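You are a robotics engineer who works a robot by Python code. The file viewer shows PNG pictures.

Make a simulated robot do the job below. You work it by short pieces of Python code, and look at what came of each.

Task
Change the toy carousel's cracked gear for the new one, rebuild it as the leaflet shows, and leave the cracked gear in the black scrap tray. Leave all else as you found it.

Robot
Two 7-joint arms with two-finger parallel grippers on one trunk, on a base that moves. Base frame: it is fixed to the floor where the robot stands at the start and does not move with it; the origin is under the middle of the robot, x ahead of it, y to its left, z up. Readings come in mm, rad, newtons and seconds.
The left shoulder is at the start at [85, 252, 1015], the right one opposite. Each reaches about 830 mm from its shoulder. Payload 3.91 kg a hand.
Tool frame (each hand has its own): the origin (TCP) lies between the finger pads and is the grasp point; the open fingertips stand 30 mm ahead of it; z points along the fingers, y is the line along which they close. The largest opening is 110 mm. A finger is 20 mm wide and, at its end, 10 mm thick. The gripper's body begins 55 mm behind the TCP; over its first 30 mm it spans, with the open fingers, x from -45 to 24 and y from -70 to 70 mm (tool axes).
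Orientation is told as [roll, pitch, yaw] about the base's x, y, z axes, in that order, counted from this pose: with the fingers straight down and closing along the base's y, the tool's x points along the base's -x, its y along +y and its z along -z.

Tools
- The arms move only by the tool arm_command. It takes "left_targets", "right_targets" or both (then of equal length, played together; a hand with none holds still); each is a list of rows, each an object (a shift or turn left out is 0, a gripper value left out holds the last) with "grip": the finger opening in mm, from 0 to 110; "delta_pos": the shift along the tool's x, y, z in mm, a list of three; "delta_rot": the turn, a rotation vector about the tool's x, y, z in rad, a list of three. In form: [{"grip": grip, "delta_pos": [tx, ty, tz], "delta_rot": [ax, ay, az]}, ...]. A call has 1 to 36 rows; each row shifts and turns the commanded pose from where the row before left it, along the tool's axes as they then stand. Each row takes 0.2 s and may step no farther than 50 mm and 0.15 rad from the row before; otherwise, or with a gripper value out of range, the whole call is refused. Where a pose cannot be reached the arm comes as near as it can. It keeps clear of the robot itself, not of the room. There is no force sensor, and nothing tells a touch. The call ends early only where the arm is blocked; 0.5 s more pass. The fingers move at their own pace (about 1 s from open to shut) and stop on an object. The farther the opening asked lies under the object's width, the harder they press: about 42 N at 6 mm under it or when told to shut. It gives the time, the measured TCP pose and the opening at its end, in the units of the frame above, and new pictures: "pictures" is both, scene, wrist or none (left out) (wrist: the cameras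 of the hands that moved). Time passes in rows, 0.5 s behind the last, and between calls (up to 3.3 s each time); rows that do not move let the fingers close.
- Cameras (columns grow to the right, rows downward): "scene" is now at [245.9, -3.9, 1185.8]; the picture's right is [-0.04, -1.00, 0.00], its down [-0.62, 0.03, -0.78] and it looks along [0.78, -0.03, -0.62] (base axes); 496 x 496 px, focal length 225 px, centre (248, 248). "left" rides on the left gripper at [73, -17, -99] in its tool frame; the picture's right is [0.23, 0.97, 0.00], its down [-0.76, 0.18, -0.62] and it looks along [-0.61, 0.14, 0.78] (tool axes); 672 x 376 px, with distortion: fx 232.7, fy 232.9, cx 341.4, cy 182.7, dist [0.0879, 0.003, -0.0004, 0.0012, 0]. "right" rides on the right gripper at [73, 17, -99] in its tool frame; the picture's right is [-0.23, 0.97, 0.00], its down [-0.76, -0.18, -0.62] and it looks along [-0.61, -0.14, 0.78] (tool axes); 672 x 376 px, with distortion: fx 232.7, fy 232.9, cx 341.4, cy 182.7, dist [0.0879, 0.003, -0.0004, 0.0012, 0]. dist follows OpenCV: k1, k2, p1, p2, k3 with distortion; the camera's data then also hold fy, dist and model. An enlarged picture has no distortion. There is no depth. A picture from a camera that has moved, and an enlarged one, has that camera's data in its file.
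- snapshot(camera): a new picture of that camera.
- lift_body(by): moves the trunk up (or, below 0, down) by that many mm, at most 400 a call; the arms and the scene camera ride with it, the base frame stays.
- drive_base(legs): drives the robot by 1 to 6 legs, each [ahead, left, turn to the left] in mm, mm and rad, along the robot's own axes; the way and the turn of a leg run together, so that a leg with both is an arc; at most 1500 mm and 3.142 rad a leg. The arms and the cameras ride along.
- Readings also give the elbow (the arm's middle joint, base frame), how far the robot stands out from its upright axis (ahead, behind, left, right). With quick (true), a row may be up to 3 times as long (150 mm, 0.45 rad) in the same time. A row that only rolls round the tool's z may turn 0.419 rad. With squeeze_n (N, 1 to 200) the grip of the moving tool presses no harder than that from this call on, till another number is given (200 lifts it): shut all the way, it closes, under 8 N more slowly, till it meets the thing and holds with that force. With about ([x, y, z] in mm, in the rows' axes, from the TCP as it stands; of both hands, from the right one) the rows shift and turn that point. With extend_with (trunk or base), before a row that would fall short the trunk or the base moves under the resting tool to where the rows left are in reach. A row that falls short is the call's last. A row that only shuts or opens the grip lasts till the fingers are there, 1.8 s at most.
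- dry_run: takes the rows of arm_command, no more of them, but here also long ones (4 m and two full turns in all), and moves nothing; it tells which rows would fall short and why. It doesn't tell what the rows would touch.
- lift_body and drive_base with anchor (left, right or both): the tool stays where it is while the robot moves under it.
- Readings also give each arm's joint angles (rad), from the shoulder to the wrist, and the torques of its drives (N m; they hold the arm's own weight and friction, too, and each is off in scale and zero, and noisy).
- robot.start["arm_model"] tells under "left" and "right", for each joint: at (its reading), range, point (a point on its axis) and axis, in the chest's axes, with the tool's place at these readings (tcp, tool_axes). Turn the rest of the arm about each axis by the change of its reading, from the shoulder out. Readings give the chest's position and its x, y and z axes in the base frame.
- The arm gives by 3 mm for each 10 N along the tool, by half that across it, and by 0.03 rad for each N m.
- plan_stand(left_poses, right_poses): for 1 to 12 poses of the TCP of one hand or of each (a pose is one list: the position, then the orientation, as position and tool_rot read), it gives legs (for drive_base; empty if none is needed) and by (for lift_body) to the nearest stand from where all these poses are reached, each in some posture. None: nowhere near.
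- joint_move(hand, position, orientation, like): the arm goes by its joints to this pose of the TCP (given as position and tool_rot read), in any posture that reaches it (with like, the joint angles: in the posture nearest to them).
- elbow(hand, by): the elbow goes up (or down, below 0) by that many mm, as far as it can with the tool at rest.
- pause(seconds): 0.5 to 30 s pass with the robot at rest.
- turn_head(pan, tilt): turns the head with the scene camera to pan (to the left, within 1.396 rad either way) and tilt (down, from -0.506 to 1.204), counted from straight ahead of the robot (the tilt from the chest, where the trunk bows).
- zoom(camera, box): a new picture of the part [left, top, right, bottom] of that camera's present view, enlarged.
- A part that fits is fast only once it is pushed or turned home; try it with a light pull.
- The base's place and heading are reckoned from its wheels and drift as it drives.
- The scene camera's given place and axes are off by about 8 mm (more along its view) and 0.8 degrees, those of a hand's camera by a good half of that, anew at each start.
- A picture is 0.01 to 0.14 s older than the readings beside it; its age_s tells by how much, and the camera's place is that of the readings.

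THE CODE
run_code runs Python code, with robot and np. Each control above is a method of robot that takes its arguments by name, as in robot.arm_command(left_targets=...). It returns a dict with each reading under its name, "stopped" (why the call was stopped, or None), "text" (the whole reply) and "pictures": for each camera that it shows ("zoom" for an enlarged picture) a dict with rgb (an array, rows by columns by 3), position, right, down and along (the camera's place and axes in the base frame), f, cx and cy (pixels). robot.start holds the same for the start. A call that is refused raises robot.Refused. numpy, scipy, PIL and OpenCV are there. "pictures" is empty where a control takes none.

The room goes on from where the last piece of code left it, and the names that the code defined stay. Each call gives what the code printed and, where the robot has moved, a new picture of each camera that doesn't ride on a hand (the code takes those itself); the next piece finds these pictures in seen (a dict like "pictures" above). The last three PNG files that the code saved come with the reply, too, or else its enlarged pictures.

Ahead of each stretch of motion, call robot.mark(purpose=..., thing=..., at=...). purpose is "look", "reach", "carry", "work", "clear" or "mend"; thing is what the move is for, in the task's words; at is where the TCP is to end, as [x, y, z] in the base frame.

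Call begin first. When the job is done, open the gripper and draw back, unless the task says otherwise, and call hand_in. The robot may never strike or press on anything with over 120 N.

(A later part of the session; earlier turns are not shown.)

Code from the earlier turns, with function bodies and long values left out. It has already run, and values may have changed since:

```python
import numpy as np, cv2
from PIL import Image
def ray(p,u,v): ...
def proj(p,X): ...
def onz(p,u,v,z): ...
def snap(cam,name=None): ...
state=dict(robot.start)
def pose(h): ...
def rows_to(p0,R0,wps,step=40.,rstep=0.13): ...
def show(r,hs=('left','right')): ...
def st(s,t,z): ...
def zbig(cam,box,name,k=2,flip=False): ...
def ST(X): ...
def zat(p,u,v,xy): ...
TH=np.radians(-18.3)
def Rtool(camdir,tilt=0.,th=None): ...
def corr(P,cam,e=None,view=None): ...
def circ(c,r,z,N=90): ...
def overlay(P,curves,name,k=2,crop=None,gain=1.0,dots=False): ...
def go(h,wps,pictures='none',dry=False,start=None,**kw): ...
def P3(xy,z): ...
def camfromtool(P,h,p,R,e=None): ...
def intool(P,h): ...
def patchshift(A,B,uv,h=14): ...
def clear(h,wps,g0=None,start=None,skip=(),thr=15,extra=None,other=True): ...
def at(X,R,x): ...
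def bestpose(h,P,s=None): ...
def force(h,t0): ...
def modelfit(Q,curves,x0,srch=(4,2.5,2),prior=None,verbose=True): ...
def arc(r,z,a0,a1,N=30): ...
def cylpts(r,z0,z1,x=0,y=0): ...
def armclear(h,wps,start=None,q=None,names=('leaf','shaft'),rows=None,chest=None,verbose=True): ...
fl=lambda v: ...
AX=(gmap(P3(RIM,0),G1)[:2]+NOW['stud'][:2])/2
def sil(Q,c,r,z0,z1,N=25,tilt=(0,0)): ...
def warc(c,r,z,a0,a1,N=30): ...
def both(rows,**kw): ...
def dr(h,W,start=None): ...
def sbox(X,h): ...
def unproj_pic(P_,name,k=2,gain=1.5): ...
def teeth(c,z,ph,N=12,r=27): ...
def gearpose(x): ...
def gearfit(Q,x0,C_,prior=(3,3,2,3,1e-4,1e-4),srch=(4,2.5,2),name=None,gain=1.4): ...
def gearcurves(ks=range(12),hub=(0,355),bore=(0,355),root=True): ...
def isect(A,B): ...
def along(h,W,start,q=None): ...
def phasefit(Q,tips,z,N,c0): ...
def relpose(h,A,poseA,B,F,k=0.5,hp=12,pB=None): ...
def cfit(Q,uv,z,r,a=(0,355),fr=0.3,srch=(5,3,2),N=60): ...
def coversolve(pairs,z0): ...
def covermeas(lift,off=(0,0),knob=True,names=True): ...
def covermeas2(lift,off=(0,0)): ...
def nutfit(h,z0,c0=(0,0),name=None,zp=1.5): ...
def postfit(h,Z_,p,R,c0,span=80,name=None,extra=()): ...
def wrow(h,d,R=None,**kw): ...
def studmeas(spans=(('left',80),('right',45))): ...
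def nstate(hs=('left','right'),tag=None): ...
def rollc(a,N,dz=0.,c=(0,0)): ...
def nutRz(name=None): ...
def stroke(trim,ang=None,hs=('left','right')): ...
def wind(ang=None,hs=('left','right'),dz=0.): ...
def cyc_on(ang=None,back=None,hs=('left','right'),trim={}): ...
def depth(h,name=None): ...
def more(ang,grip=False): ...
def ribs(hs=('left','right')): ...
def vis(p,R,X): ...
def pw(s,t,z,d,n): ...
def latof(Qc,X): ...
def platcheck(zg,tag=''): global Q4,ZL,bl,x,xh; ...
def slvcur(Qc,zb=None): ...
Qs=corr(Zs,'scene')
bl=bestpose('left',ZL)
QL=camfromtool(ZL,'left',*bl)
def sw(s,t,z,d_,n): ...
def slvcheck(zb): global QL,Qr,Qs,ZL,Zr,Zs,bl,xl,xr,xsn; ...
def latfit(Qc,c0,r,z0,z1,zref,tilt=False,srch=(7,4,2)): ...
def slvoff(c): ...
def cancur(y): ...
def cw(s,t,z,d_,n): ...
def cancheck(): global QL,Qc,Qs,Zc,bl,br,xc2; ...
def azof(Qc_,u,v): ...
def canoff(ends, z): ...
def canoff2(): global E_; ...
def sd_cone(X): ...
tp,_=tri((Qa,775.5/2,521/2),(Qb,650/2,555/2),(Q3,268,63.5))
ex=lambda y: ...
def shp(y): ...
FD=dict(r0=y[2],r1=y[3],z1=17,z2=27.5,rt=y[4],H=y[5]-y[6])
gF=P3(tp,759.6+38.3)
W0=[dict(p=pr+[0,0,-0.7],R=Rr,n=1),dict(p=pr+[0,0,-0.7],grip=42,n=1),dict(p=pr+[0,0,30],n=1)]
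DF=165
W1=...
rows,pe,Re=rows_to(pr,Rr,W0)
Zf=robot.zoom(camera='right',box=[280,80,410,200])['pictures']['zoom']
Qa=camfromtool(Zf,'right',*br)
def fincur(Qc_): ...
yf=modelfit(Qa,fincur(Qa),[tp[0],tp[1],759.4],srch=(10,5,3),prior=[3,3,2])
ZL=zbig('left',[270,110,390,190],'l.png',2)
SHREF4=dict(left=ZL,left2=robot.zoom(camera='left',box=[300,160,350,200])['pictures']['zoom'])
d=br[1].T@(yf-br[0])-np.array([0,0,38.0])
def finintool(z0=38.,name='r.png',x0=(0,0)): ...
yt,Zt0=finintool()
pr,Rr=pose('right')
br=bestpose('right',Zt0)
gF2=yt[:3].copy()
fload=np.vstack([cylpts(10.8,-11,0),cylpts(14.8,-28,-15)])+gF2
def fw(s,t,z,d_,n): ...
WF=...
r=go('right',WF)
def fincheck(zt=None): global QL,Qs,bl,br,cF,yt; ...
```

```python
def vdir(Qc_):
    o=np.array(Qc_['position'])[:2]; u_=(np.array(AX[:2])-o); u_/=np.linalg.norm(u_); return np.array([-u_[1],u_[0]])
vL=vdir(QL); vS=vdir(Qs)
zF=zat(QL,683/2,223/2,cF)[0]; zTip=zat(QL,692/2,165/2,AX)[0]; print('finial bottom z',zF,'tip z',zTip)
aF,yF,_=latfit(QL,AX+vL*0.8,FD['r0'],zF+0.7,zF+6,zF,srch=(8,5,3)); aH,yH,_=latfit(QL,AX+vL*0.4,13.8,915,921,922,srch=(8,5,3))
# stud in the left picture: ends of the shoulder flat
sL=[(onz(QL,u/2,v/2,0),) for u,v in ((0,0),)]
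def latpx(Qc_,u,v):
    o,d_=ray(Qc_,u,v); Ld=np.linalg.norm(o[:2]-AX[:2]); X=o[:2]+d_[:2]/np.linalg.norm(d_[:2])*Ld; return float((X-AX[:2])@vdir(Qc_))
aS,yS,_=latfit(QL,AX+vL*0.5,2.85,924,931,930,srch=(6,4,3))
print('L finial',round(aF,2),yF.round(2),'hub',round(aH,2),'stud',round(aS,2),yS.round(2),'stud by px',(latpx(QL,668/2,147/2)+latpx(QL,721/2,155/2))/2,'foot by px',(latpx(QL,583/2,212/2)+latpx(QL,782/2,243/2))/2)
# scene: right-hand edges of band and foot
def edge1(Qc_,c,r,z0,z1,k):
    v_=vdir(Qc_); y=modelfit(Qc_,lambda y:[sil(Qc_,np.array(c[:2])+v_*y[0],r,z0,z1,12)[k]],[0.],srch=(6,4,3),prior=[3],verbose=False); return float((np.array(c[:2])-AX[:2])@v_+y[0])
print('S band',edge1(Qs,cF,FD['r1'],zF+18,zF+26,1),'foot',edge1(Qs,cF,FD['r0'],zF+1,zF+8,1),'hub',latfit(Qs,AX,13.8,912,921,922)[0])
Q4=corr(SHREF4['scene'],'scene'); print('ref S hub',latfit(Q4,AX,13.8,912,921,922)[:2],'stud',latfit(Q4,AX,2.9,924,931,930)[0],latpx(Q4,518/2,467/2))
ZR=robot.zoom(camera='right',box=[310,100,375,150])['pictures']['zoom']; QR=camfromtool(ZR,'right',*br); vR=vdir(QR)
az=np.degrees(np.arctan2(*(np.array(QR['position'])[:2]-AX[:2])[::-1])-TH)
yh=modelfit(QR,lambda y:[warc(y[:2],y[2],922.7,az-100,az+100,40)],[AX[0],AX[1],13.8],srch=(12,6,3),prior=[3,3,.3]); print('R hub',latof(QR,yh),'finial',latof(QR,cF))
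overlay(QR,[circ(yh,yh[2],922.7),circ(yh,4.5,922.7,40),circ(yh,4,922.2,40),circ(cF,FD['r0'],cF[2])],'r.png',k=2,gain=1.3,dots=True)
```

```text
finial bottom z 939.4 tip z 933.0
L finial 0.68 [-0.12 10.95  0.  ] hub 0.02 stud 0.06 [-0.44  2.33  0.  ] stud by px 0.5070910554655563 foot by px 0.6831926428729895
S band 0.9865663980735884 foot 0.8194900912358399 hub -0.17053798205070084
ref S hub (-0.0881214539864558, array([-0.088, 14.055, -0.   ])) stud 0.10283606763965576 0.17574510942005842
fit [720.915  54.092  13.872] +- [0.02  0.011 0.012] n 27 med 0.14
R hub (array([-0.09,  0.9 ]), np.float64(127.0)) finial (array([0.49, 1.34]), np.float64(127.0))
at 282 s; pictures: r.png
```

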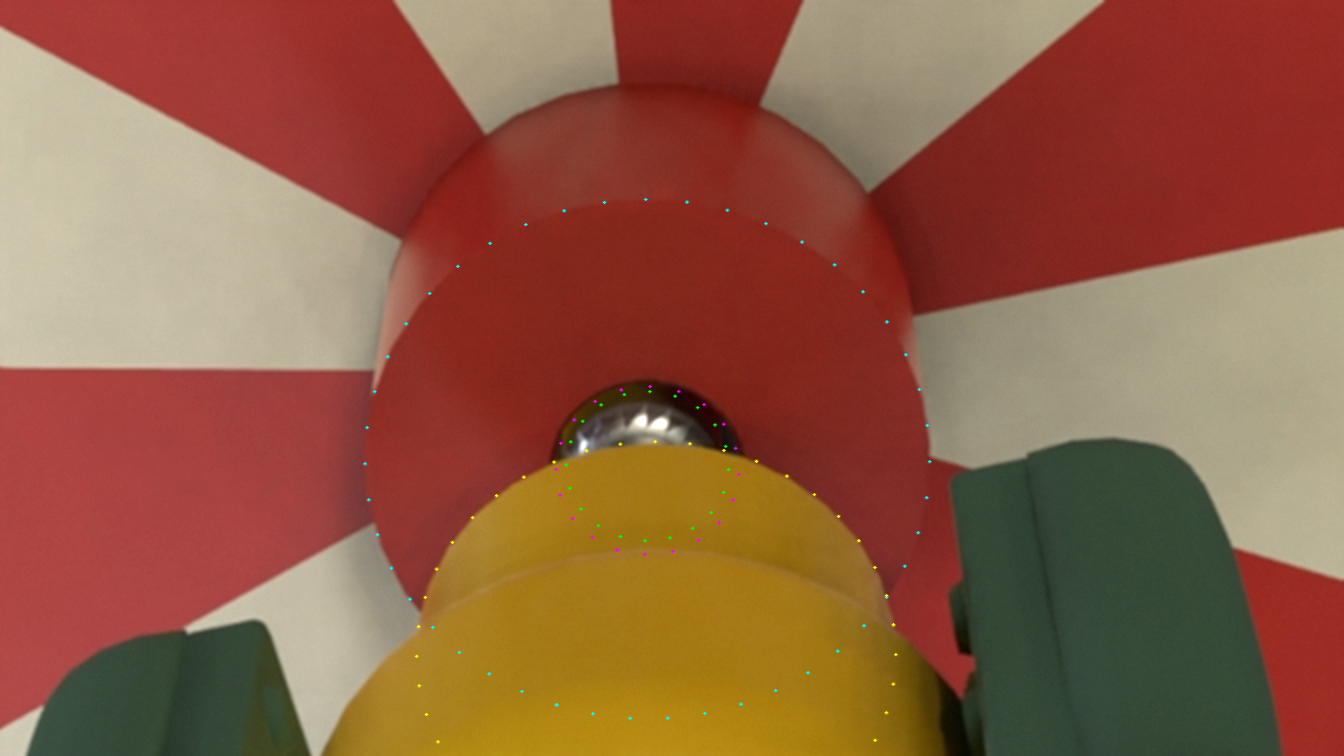

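```python
tqA=np.array(state['right_joint torques'])
r=both({'right':[wrow('right',st(-0.1,-1.15,-3.5)),wrow('right',st(0,0,-3)),wrow('right',st(0,0,-2.5))]}); show(r,('right',)); print('F',force('right',tqA))
def finL(name='l.png'):
    """finial foot vs canopy hub in the left camera: bottom height, gap and sideways offset"""
    global QL,bl
    ZL=robot.zoom(camera='left',box=[298,155,352,195])['pictures']['zoom']; bl=bestpose('left',ZL); QL=camfromtool(ZL,'left',*bl)
    Image.fromarray(np.clip(cv2.resize(ZL['rgb'],None,fx=2,fy=2,interpolation=cv2.INTER_CUBIC)*1.3,0,255).astype(np.uint8)).save(name)
    return ZL
fincheck(); finL()
```

```text
right [721.4  54.  969.4] [0.    0.001 0.57 ] grip 28.3 q [ 2.16  0.62 -1.53  1.89 -1.48  1.63 -2.85] elb [ 498. -163. 1139.]
F [-1.5 -0.6  0.7]
in tool [ 0.405  0.145 36.829  0.002  0.   ] bottom [667.4 277.3 932. ]
at 283 s; pictures: scene, r.png, s.png, l.png
```

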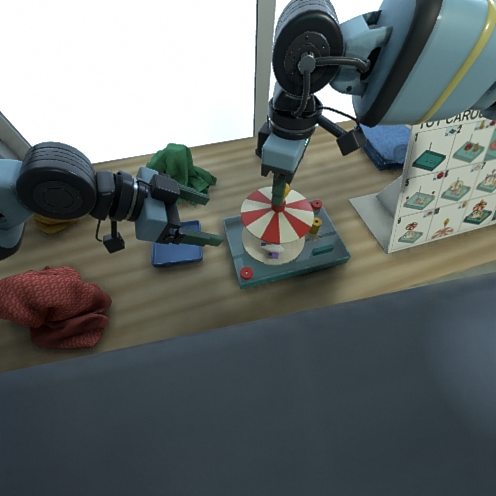

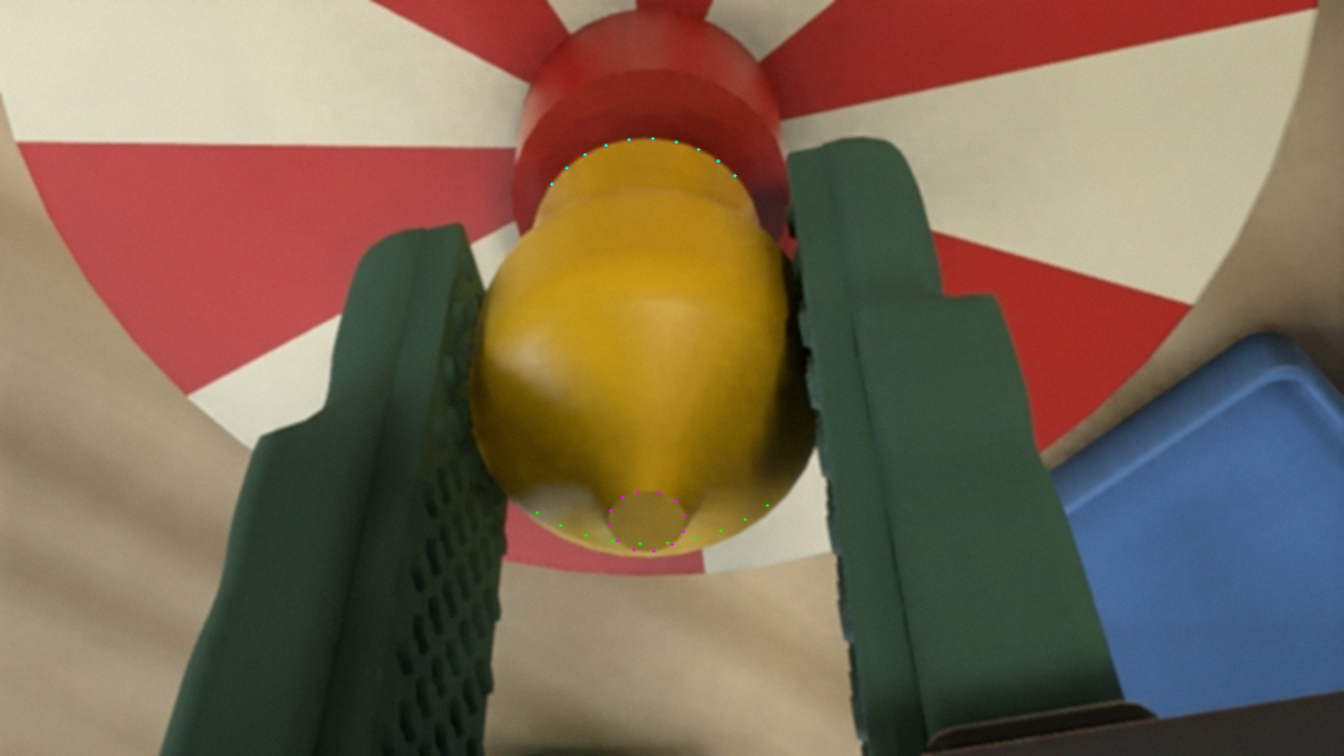

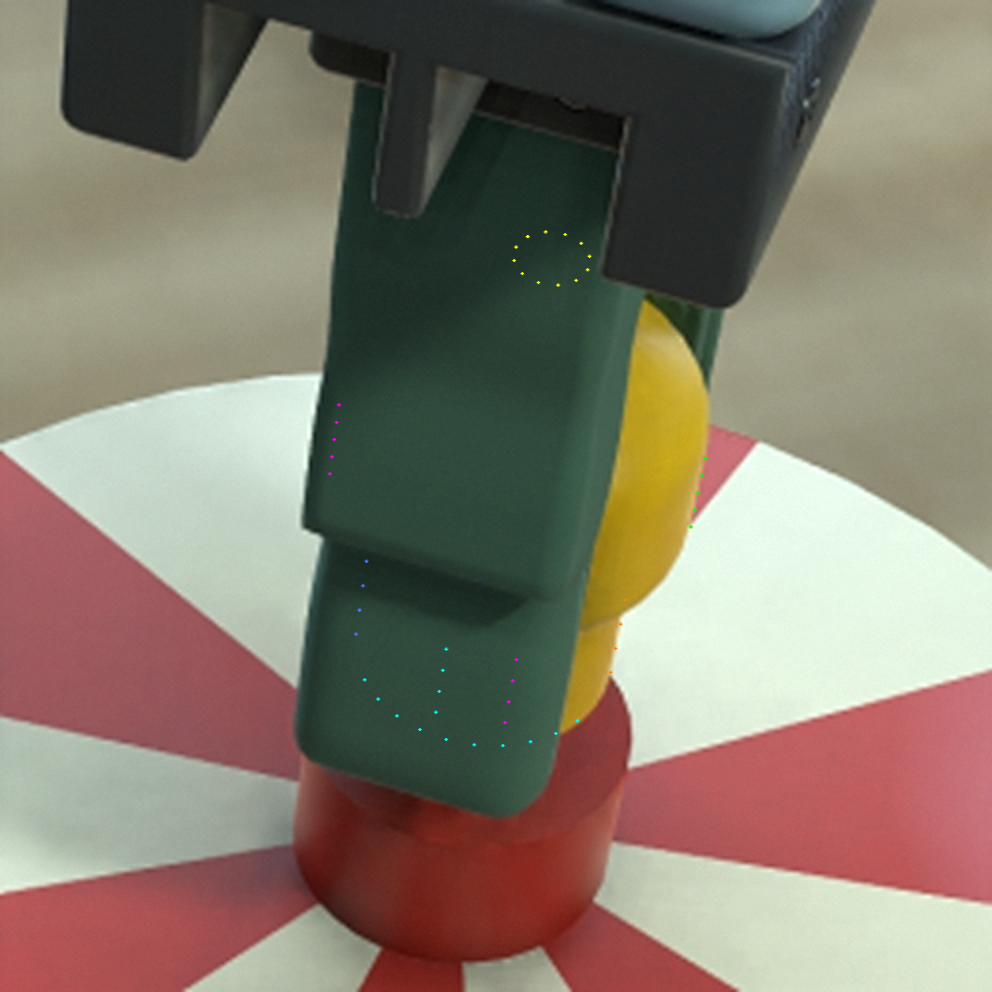

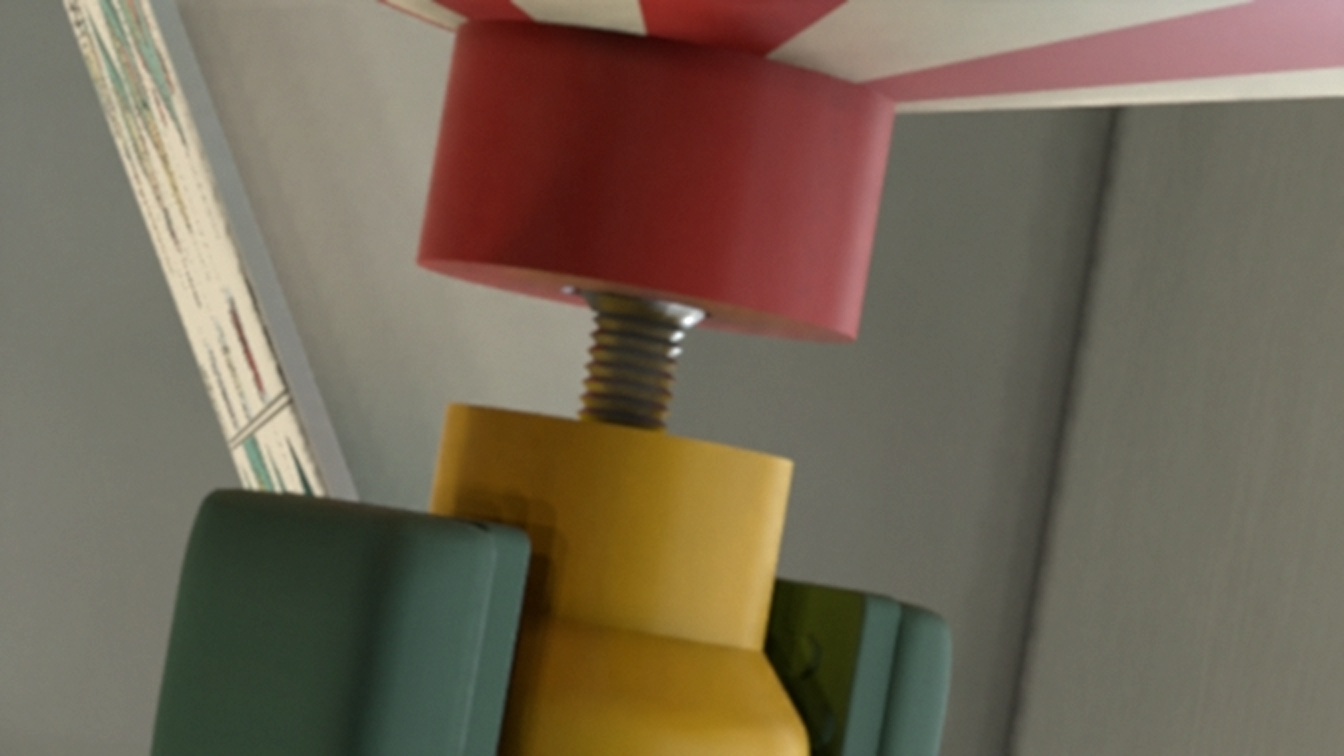

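```python
def gapL(name='l.png',guess=4.):
    finL(name); 
    # hub-top edge and the finial's bottom edge, near side, fitted as heights
    az=np.degrees(np.arctan2(*(np.array(QL['position'])[:2]-AX[:2])[::-1])-TH); c=AX[:2]+vL*0.3
    zh=modelfit(QL,lambda y:[warc(c,13.8,y[0],az+100,az+128,12),warc(c,13.8,y[0],az-128,az-100,12)],[922.7],srch=(5,3),prior=[2],verbose=False)[0]
    zf=modelfit(QL,lambda y:[warc(c,FD['r0'],y[0],az+25,az+70,15),warc(c,FD['r0'],y[0],az-70,az-25,15)],[zh+guess],srch=(10,5,3),prior=[3],verbose=False)[0]
    overlay(QL,[circ(c,13.8,zh,90),warc(c,FD['r0'],zf,az-90,az+90,30)],name,k=2,gain=1.3,dots=True)
    print('hub',round(zh,2),'finial',round(zf,2),'gap',round(zf-zh,2)); return zf-zh
g_=gapL(guess=8.5)
r=both({'right':[wrow('right',st(0,0,-2.8)),wrow('right',st(0,0,-2))]}); show(r,('right',)); print('F',force('right',tqA))
fincheck(); g_=gapL(guess=4.)
```

```text
hub 922.7 finial 930.26 gap 7.56
right [721.5  54.2 965.5] [0.    0.001 0.57 ] grip 28.3 q [ 2.15  0.62 -1.54  1.89 -1.48  1.63 -2.85] elb [ 499. -156. 1136.]
F [-0.2 -0.3 -3. ]
in tool [ 0.361  0.141 36.863  0.004  0.001] bottom [667.6 277.9 928.9]
hub 922.7 finial 927.22 gap 4.52
at 284 s; pictures: scene, r.png, s.png, l.png
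```

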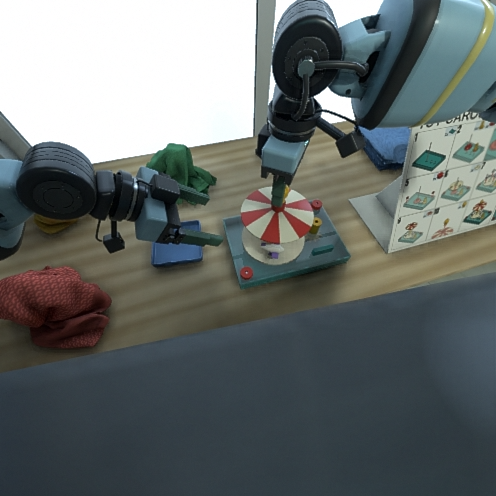

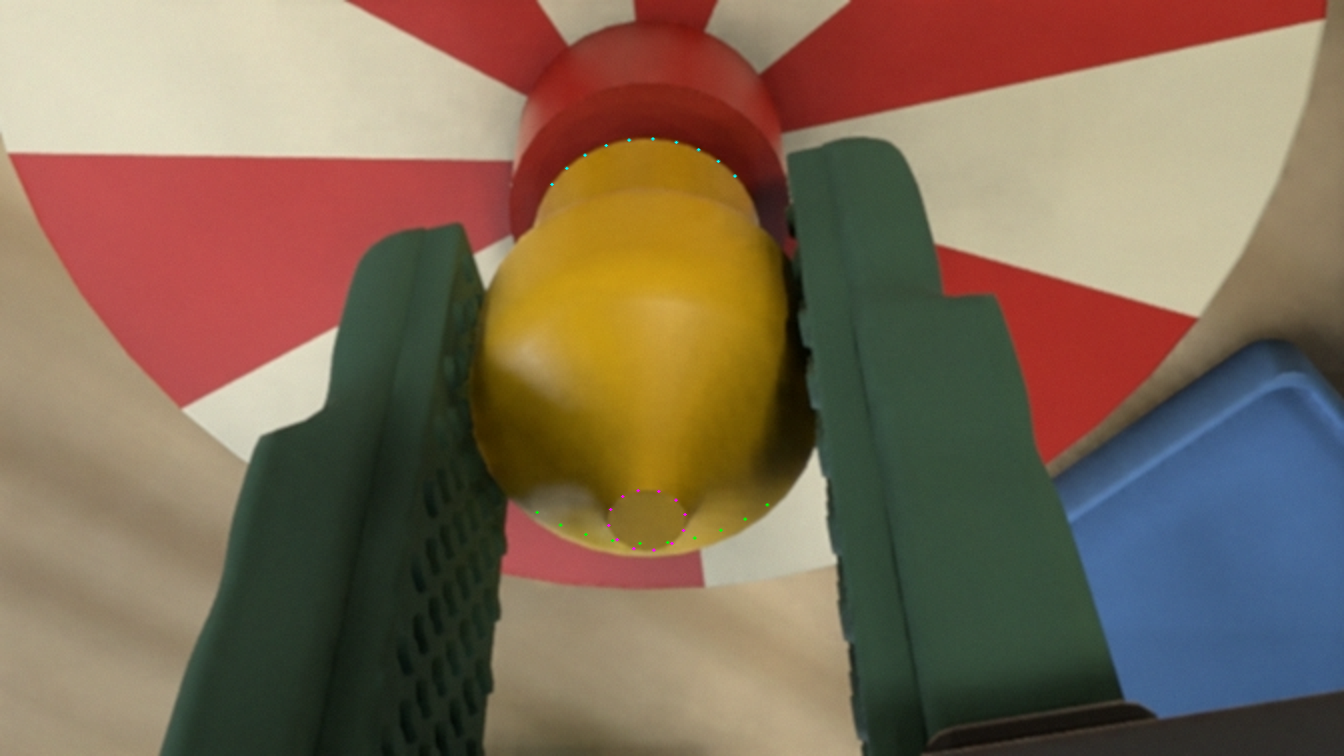

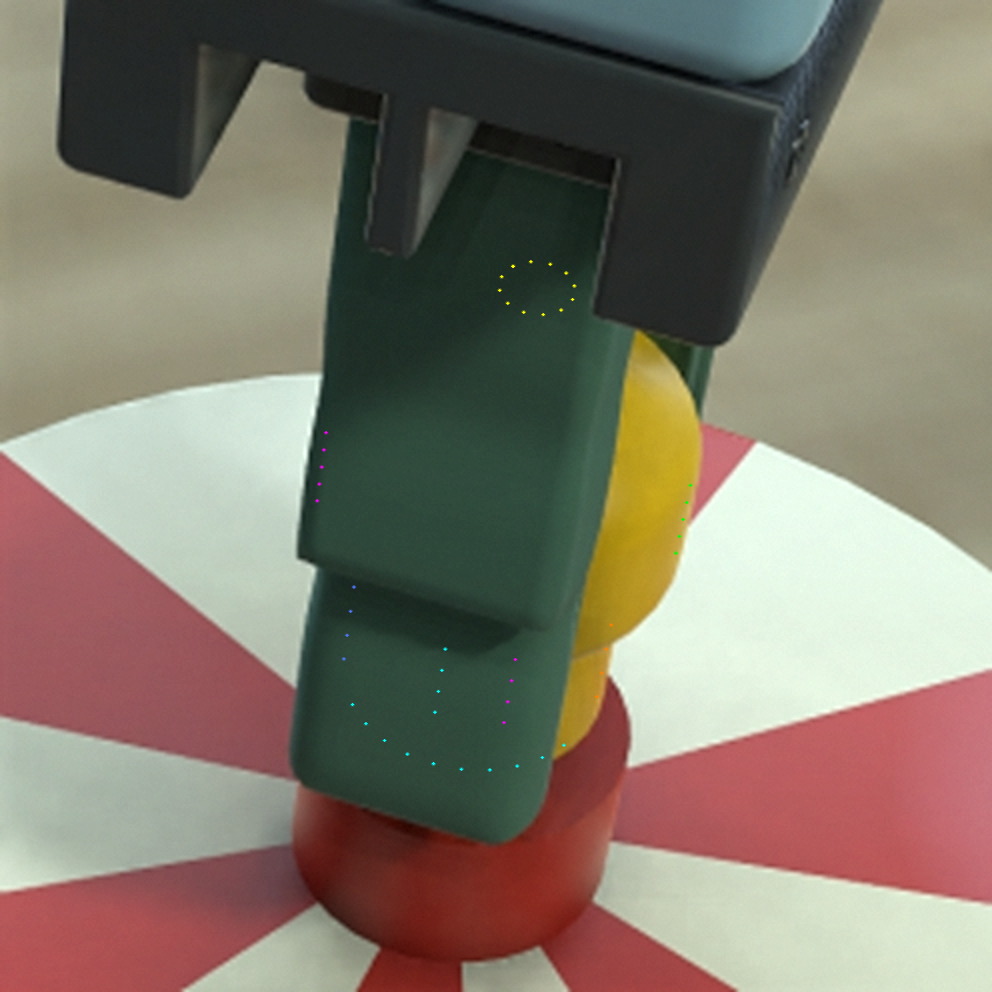

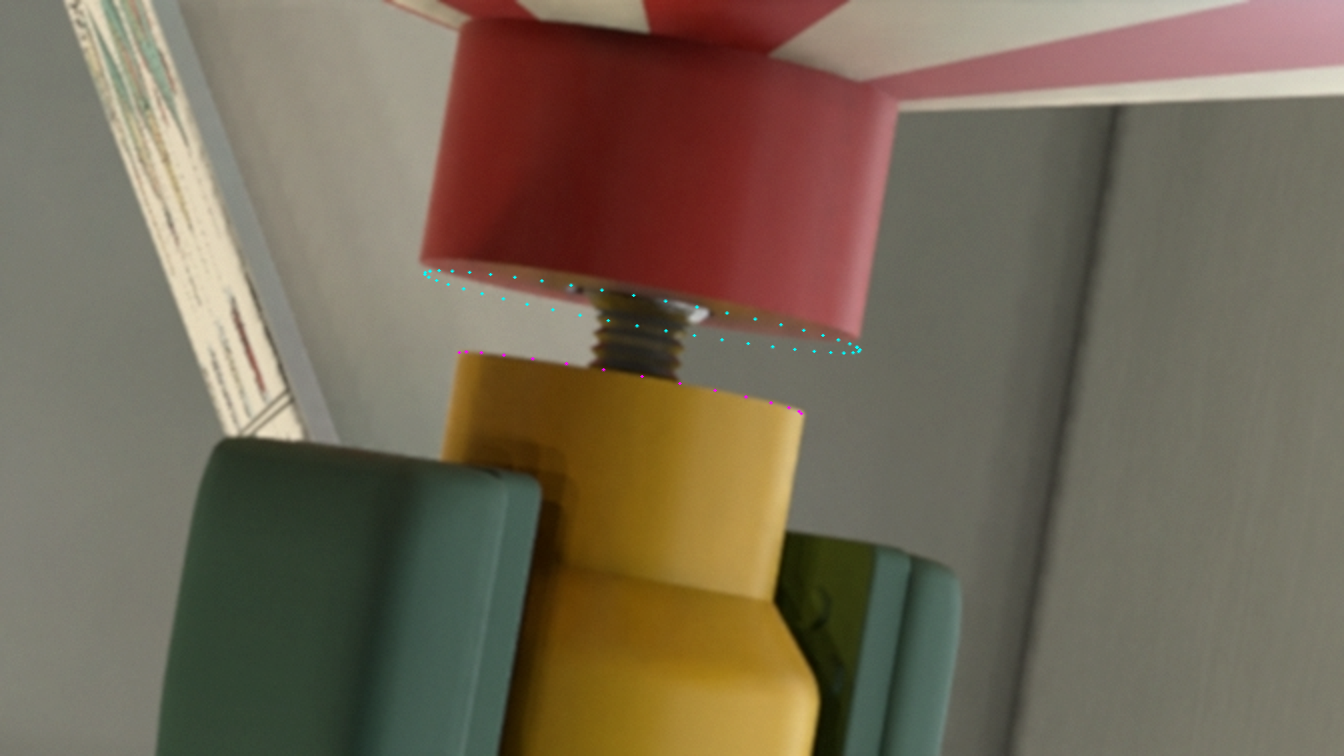

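```python
def gapL(name='l.png',guess=4.):
    finL(name)
    az=np.degrees(np.arctan2(*(np.array(QL['position'])[:2]-AX[:2])[::-1])-TH); c=AX[:2]+vL*0.3
    zh=modelfit(QL,lambda y:[warc(c,13.8,y[0],az+95,az+122,14),warc(c,13.8,y[0],az-122,az-95,14)],[921.95],srch=(6,4,3),prior=[2],verbose=False)[0]
    zf=modelfit(QL,lambda y:[warc(c,FD['r0'],y[0],az+25,az+75,15),warc(c,FD['r0'],y[0],az-75,az-25,15)],[zh+guess],srch=(7,5,3),prior=[3],verbose=False)[0]
    overlay(QL,[circ(c,13.8,zh,90),warc(c,FD['r0'],zf,az-90,az+90,30)],name,k=2,gain=1.3,dots=True)
    print('hub',round(zh,2),'finial',round(zf,2),'gap',round(zf-zh,2)); return zf-zh
g0=gapL(guess=5.25); GAP=[(0,g0)]; FT=0.
Q=corr(snap('scene'),'scene'); TOYBOX=sbox(P3(AX,800),75); TOY0=robot.zoom(camera='scene',box=TOYBOX)['pictures']['zoom']
def toycheck():
    B_=robot.zoom(camera='scene',box=TOYBOX)['pictures']['zoom']; Q0_=corr(TOY0,'scene'); out=[]
    for X_ in (st(592.6,364.7,808.6),st(600,160,811),st(581,122,790),st(730.6,132.3,808.6),st(700,450,775)):
        uv=proj(Q0_,X_); d_,c_=patchshift(TOY0['rgb'],B_['rgb'],uv,h=12); out.append((ST(onz(Q0_,*(uv+d_),X_[2])*100)-ST(X_*100))[:2]/100 if c_>0.7 else None)
    print('toy marks',[None if o_ is None else o_.round(2).tolist() for o_ in out]); return B_
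SF=2.87-state['right_joint angles'][6]; print(SF)
rows=rollc(SF,14,SF/6.283,c=(0.25,0.1)); print(robot.dry_run(right_targets=rows)['text'])
robot.mark(purpose='work',thing='finial',at=fl(pose('right')[0]-[0,0,4.5]))
r=both({'right':rows}); FT+=SF; show(r,('right',)); print('F',force('right',tqA),'t7',state['right_joint torques'][6])
fincheck(); g_=gapL(guess=g0-0.9); GAP.append((FT/6.283,g_)); toycheck(); print(GAP)
```

```text
hub 922.03 finial 927.22 gap 5.19
5.724
every row is in reach
right [721.5  52.9 964.7] [-0.003  0.005  1.124] grip 28.3 q [ 2.39  0.6  -1.81  1.89 -1.35  1.44  2.85] elb [ 496. -148. 1190.]
F [ 1.4  2.8 -4.1] t7 0.37
in tool [ 0.06   0.061 37.422  0.004  0.   ] bottom [668.3 276.7 927.2]
hub 922.03 finial 926.33 gap 4.29
toy marks [[0.72, -0.3], [0.91, -2.64], None, [2.48, -3.11], None]
[(0, np.float64(5.188234176510264)), (0.9110297628521407, np.float64(4.29389559444985))]
at 287 s; pictures: scene, r.png, s.png, l.png
```

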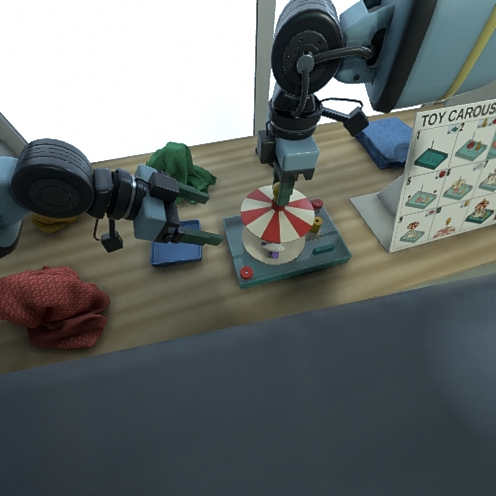

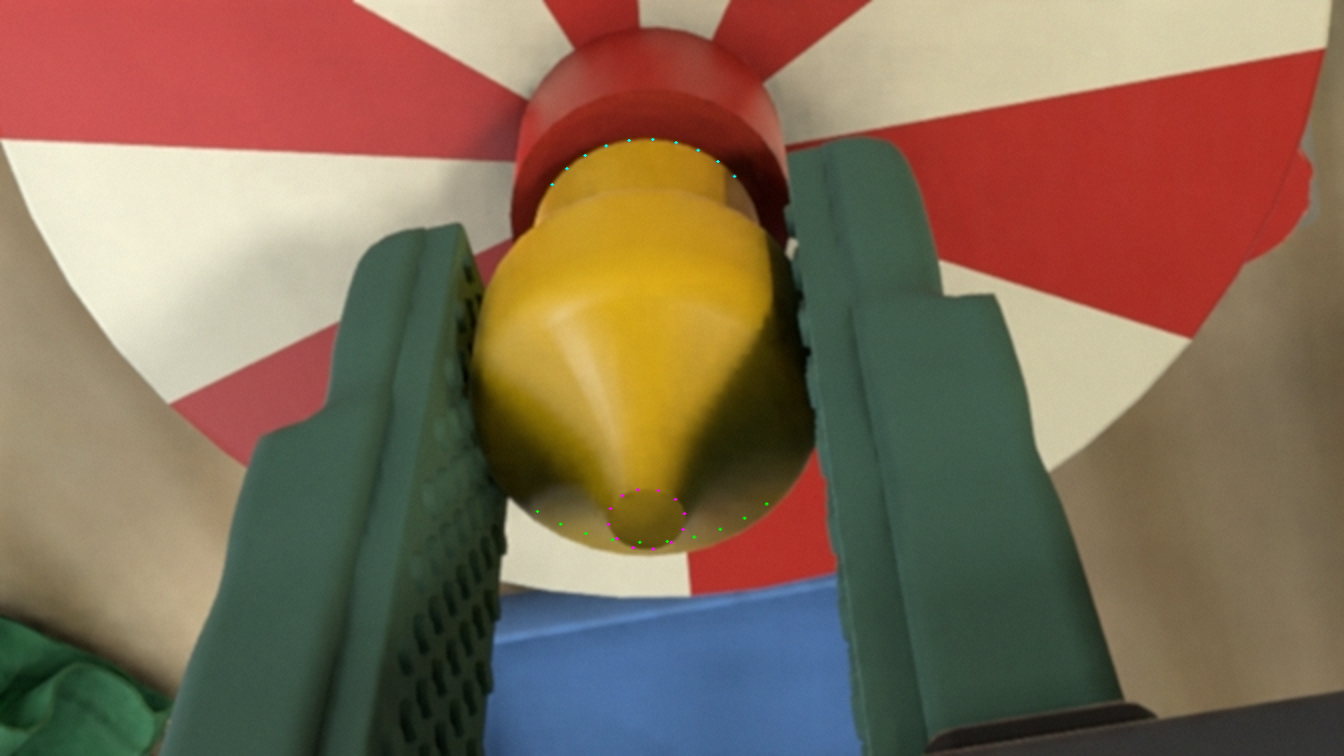

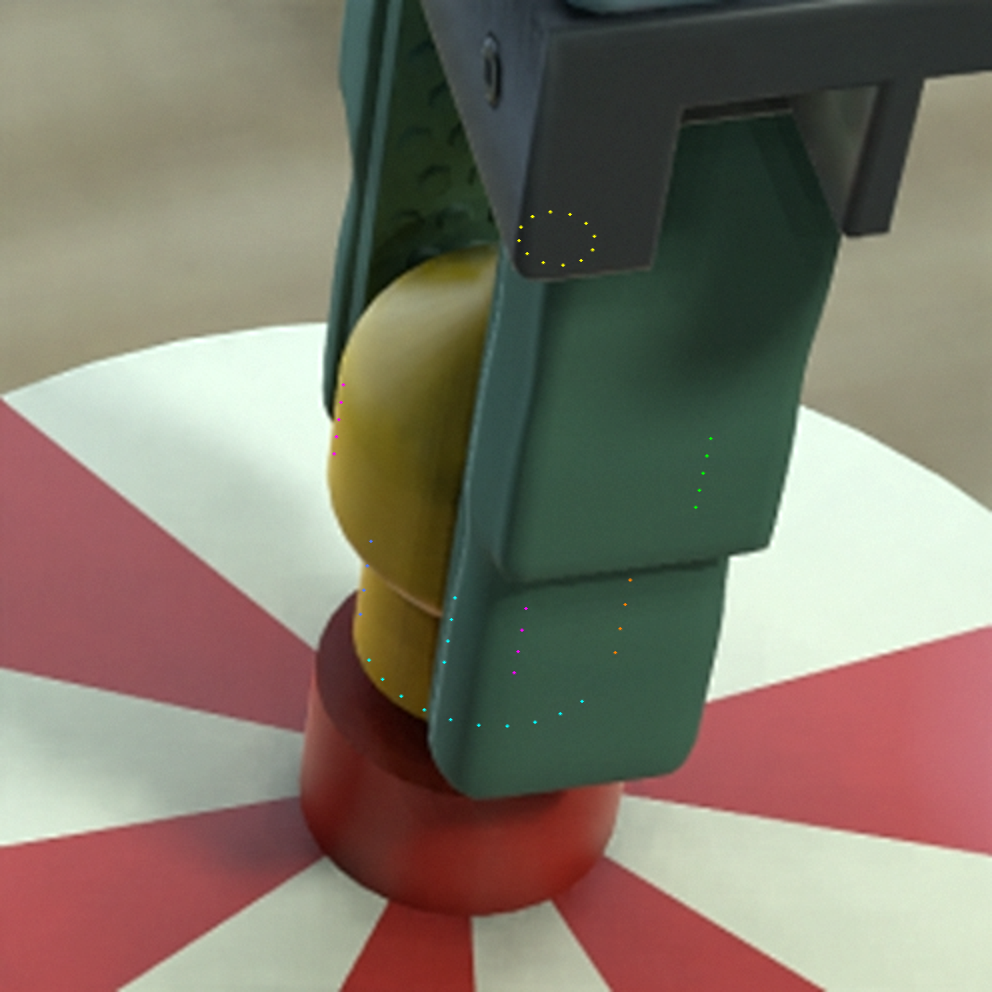

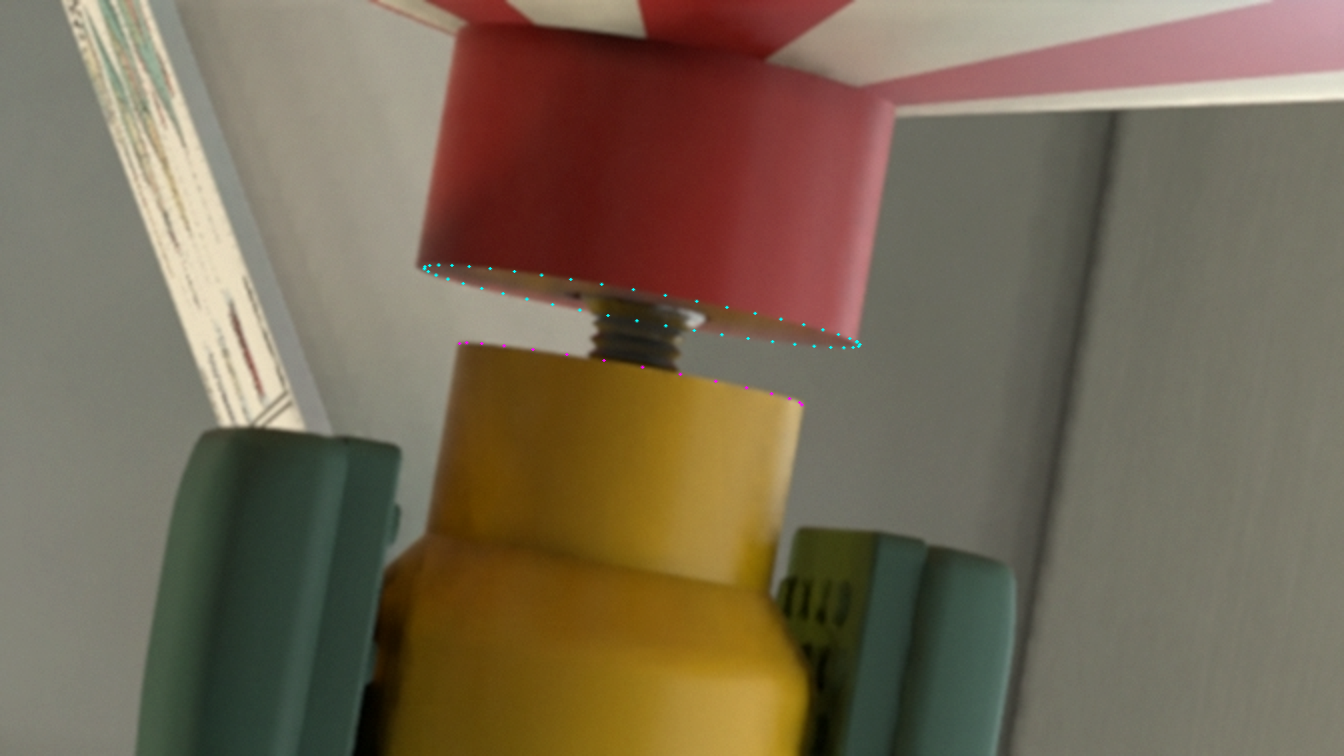

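```python
def toycheck():
    B_=robot.zoom(camera='scene',box=TOYBOX)['pictures']['zoom']; Q0_=corr(TOY0,'scene'); Q1_=corr(B_,'scene'); out=[]
    for X_ in (st(592.6,364.7,808.6),st(600,160,811),st(600,198,811),st(730.6,132.3,808.6),st(665,430,778)):
        uv=proj(Q0_,X_); u1=proj(Q1_,X_); sh_=np.round(u1-uv).astype(int); Bs=np.roll(B_['rgb'],(-sh_[1],-sh_[0]),(0,1))
        d_,c_=patchshift(TOY0['rgb'],Bs,uv,h=12); out.append((ST(onz(Q1_,*(uv+d_+sh_),X_[2])*100)-ST(X_*100))[:2]/100 if c_>0.7 else None)
    print('toy marks',[None if o_ is None else o_.round(2).tolist() for o_ in out],'cam moved',(Q1_['position']-Q0_['position']).round(1)); return B_
toycheck()
def finopen():
    global yt
    yt,Z_=finintool(z0=yt[2],x0=yt[:2]); print('in tool',yt.round(2))
r=both({'right':[dict(grip=38.)]+rollc(-SF,14,0,c=(0.25,0.1))}); show(r,('right',))
finopen(); g_=gapL(guess=4.3); toycheck()
```

```text
toy marks [[0.05, 0.02], [0.09, 0.15], [0.13, -0.24], [0.08, 0.01], [-0.25, 0.42]] cam moved [ 1.5 -1.  -5.1]
right [721.4  53.6 962.9] [ 0.    -0.001  0.57 ] grip 38.5 q [ 2.14  0.62 -1.53  1.89 -1.49  1.63 -2.86] elb [ 498. -160. 1130.]
in tool [ 0.75 -0.52 35.85  0.    0.  ]
hub 922.09 finial 926.36 gap 4.26
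toy marks [[0.04, 0.05], [0.14, -0.19], [0.06, -0.1], [0.05, 0.2], [-0.01, 0.39]] cam moved [-0.   0.1  0.7]
at 291 s; pictures: scene, r.png, l.png
```

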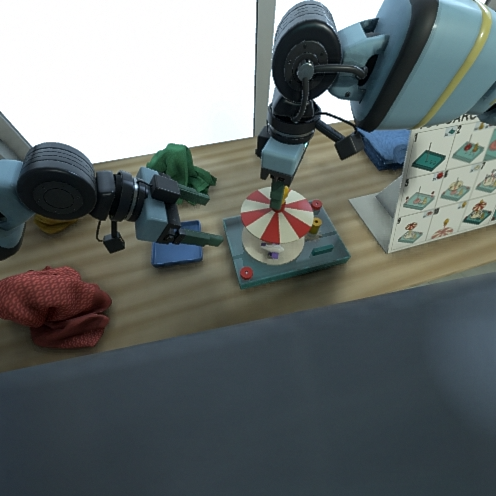

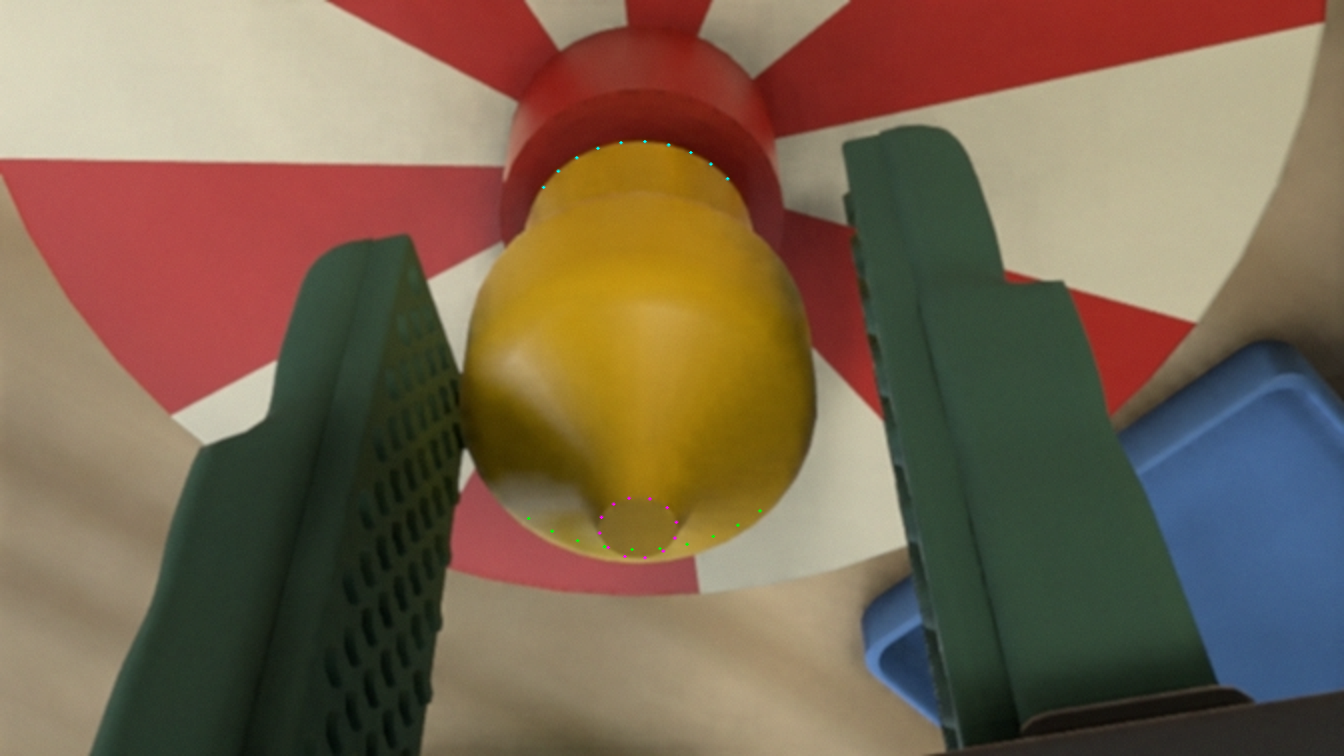

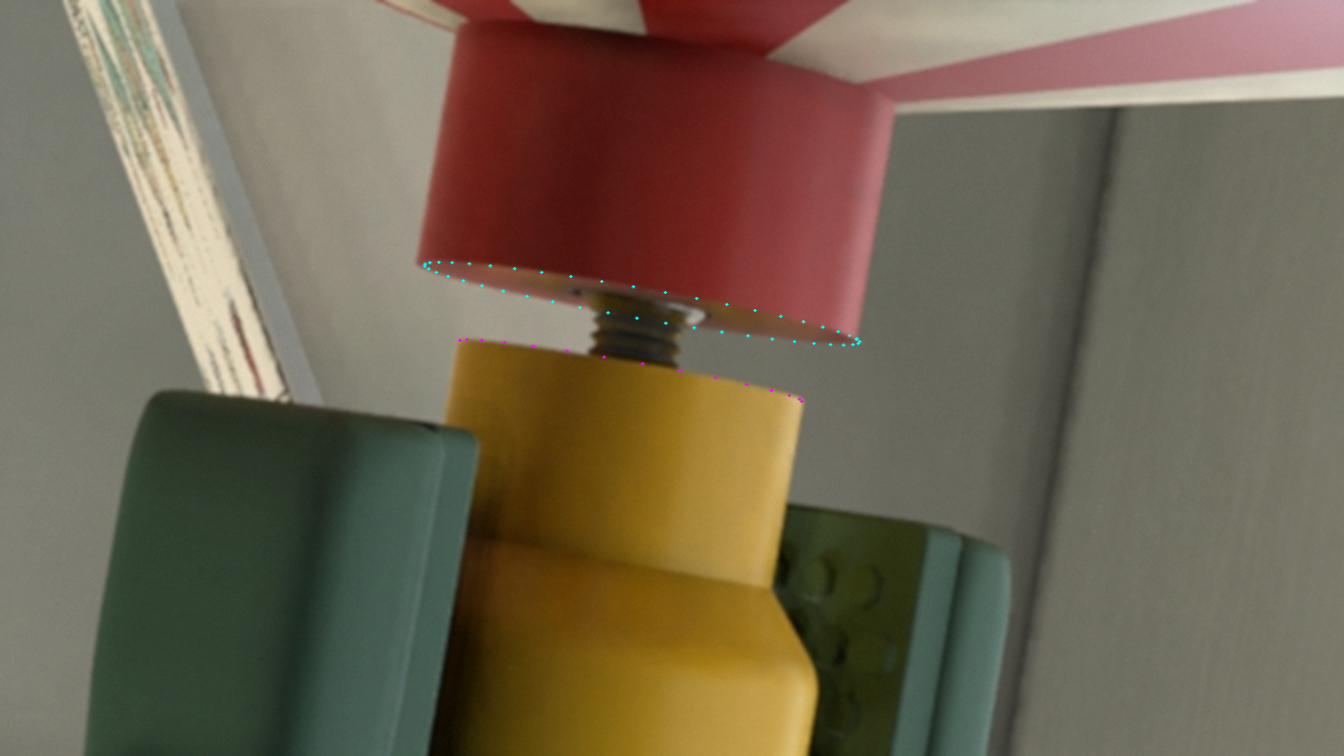

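```python
CC=(0.25,0.1)
def fstroke(pre,ang,guess):
    global FT,g_
    N=int(np.ceil(ang/0.415))
    r=both({'right':pre+[dict(grip=0.)]+rollc(ang,N,ang/6.283,c=CC)}); FT+=ang; show(r,('right',)); print('F',force('right',tqA),'t7',state['right_joint torques'][6])
    finopen(); g_=gapL(guess=guess); GAP.append((round(FT/6.283,2),round(float(g_),2))); toycheck(); print(GAP[-1]); return r
r=fstroke([dict(delta_pos=[0.45,-0.6,0.])],SF,3.35)
assert abs(g_-3.37)<0.3 and not r.get('stopped')
r=fstroke([dict(grip=38.)]+rollc(-SF,14,0,c=CC),SF,2.45)
```

```text
right [721.5  52.9 960.7] [-0.002  0.001  1.126] grip 28.4 q [ 2.39  0.61 -1.82  1.9  -1.36  1.43  2.85] elb [ 495. -152. 1186.]
F [ 2.7  1.  -1.2] t7 0.33
in tool [-0.44  0.1  34.43  0.   -0.  ]
hub 922.17 finial 925.48 gap 3.31
toy marks [[-0.56, -0.08], [-0.3, 0.57], [-0.3, 0.09], [-0.06, 0.11], [-0.21, 0.42]] cam moved [ 1.7 -0.8 -5.2]
(1.82, 3.31)
right [721.8  53.4 960.7] [-0.002  0.001  1.122] grip 28.4 q [ 2.36  0.61 -1.79  1.89 -1.37  1.45  2.85] elb [ 493. -152. 1183.]
F [ 1.2 -0.1 -3. ] t7 0.32
in tool [ 0.03  0.06 35.6   0.   -0.  ]
hub 922.0 finial 924.42 gap 2.42
toy marks [[-0.57, -0.12], [-0.13, -0.04], [-0.14, -0.3], [-0.21, 0.18], [-0.35, 0.33]] cam moved [ 0.7 -0.4 -2.8]
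(2.73, 2.42)
at 302 s; pictures: scene, r.png, l.png
```

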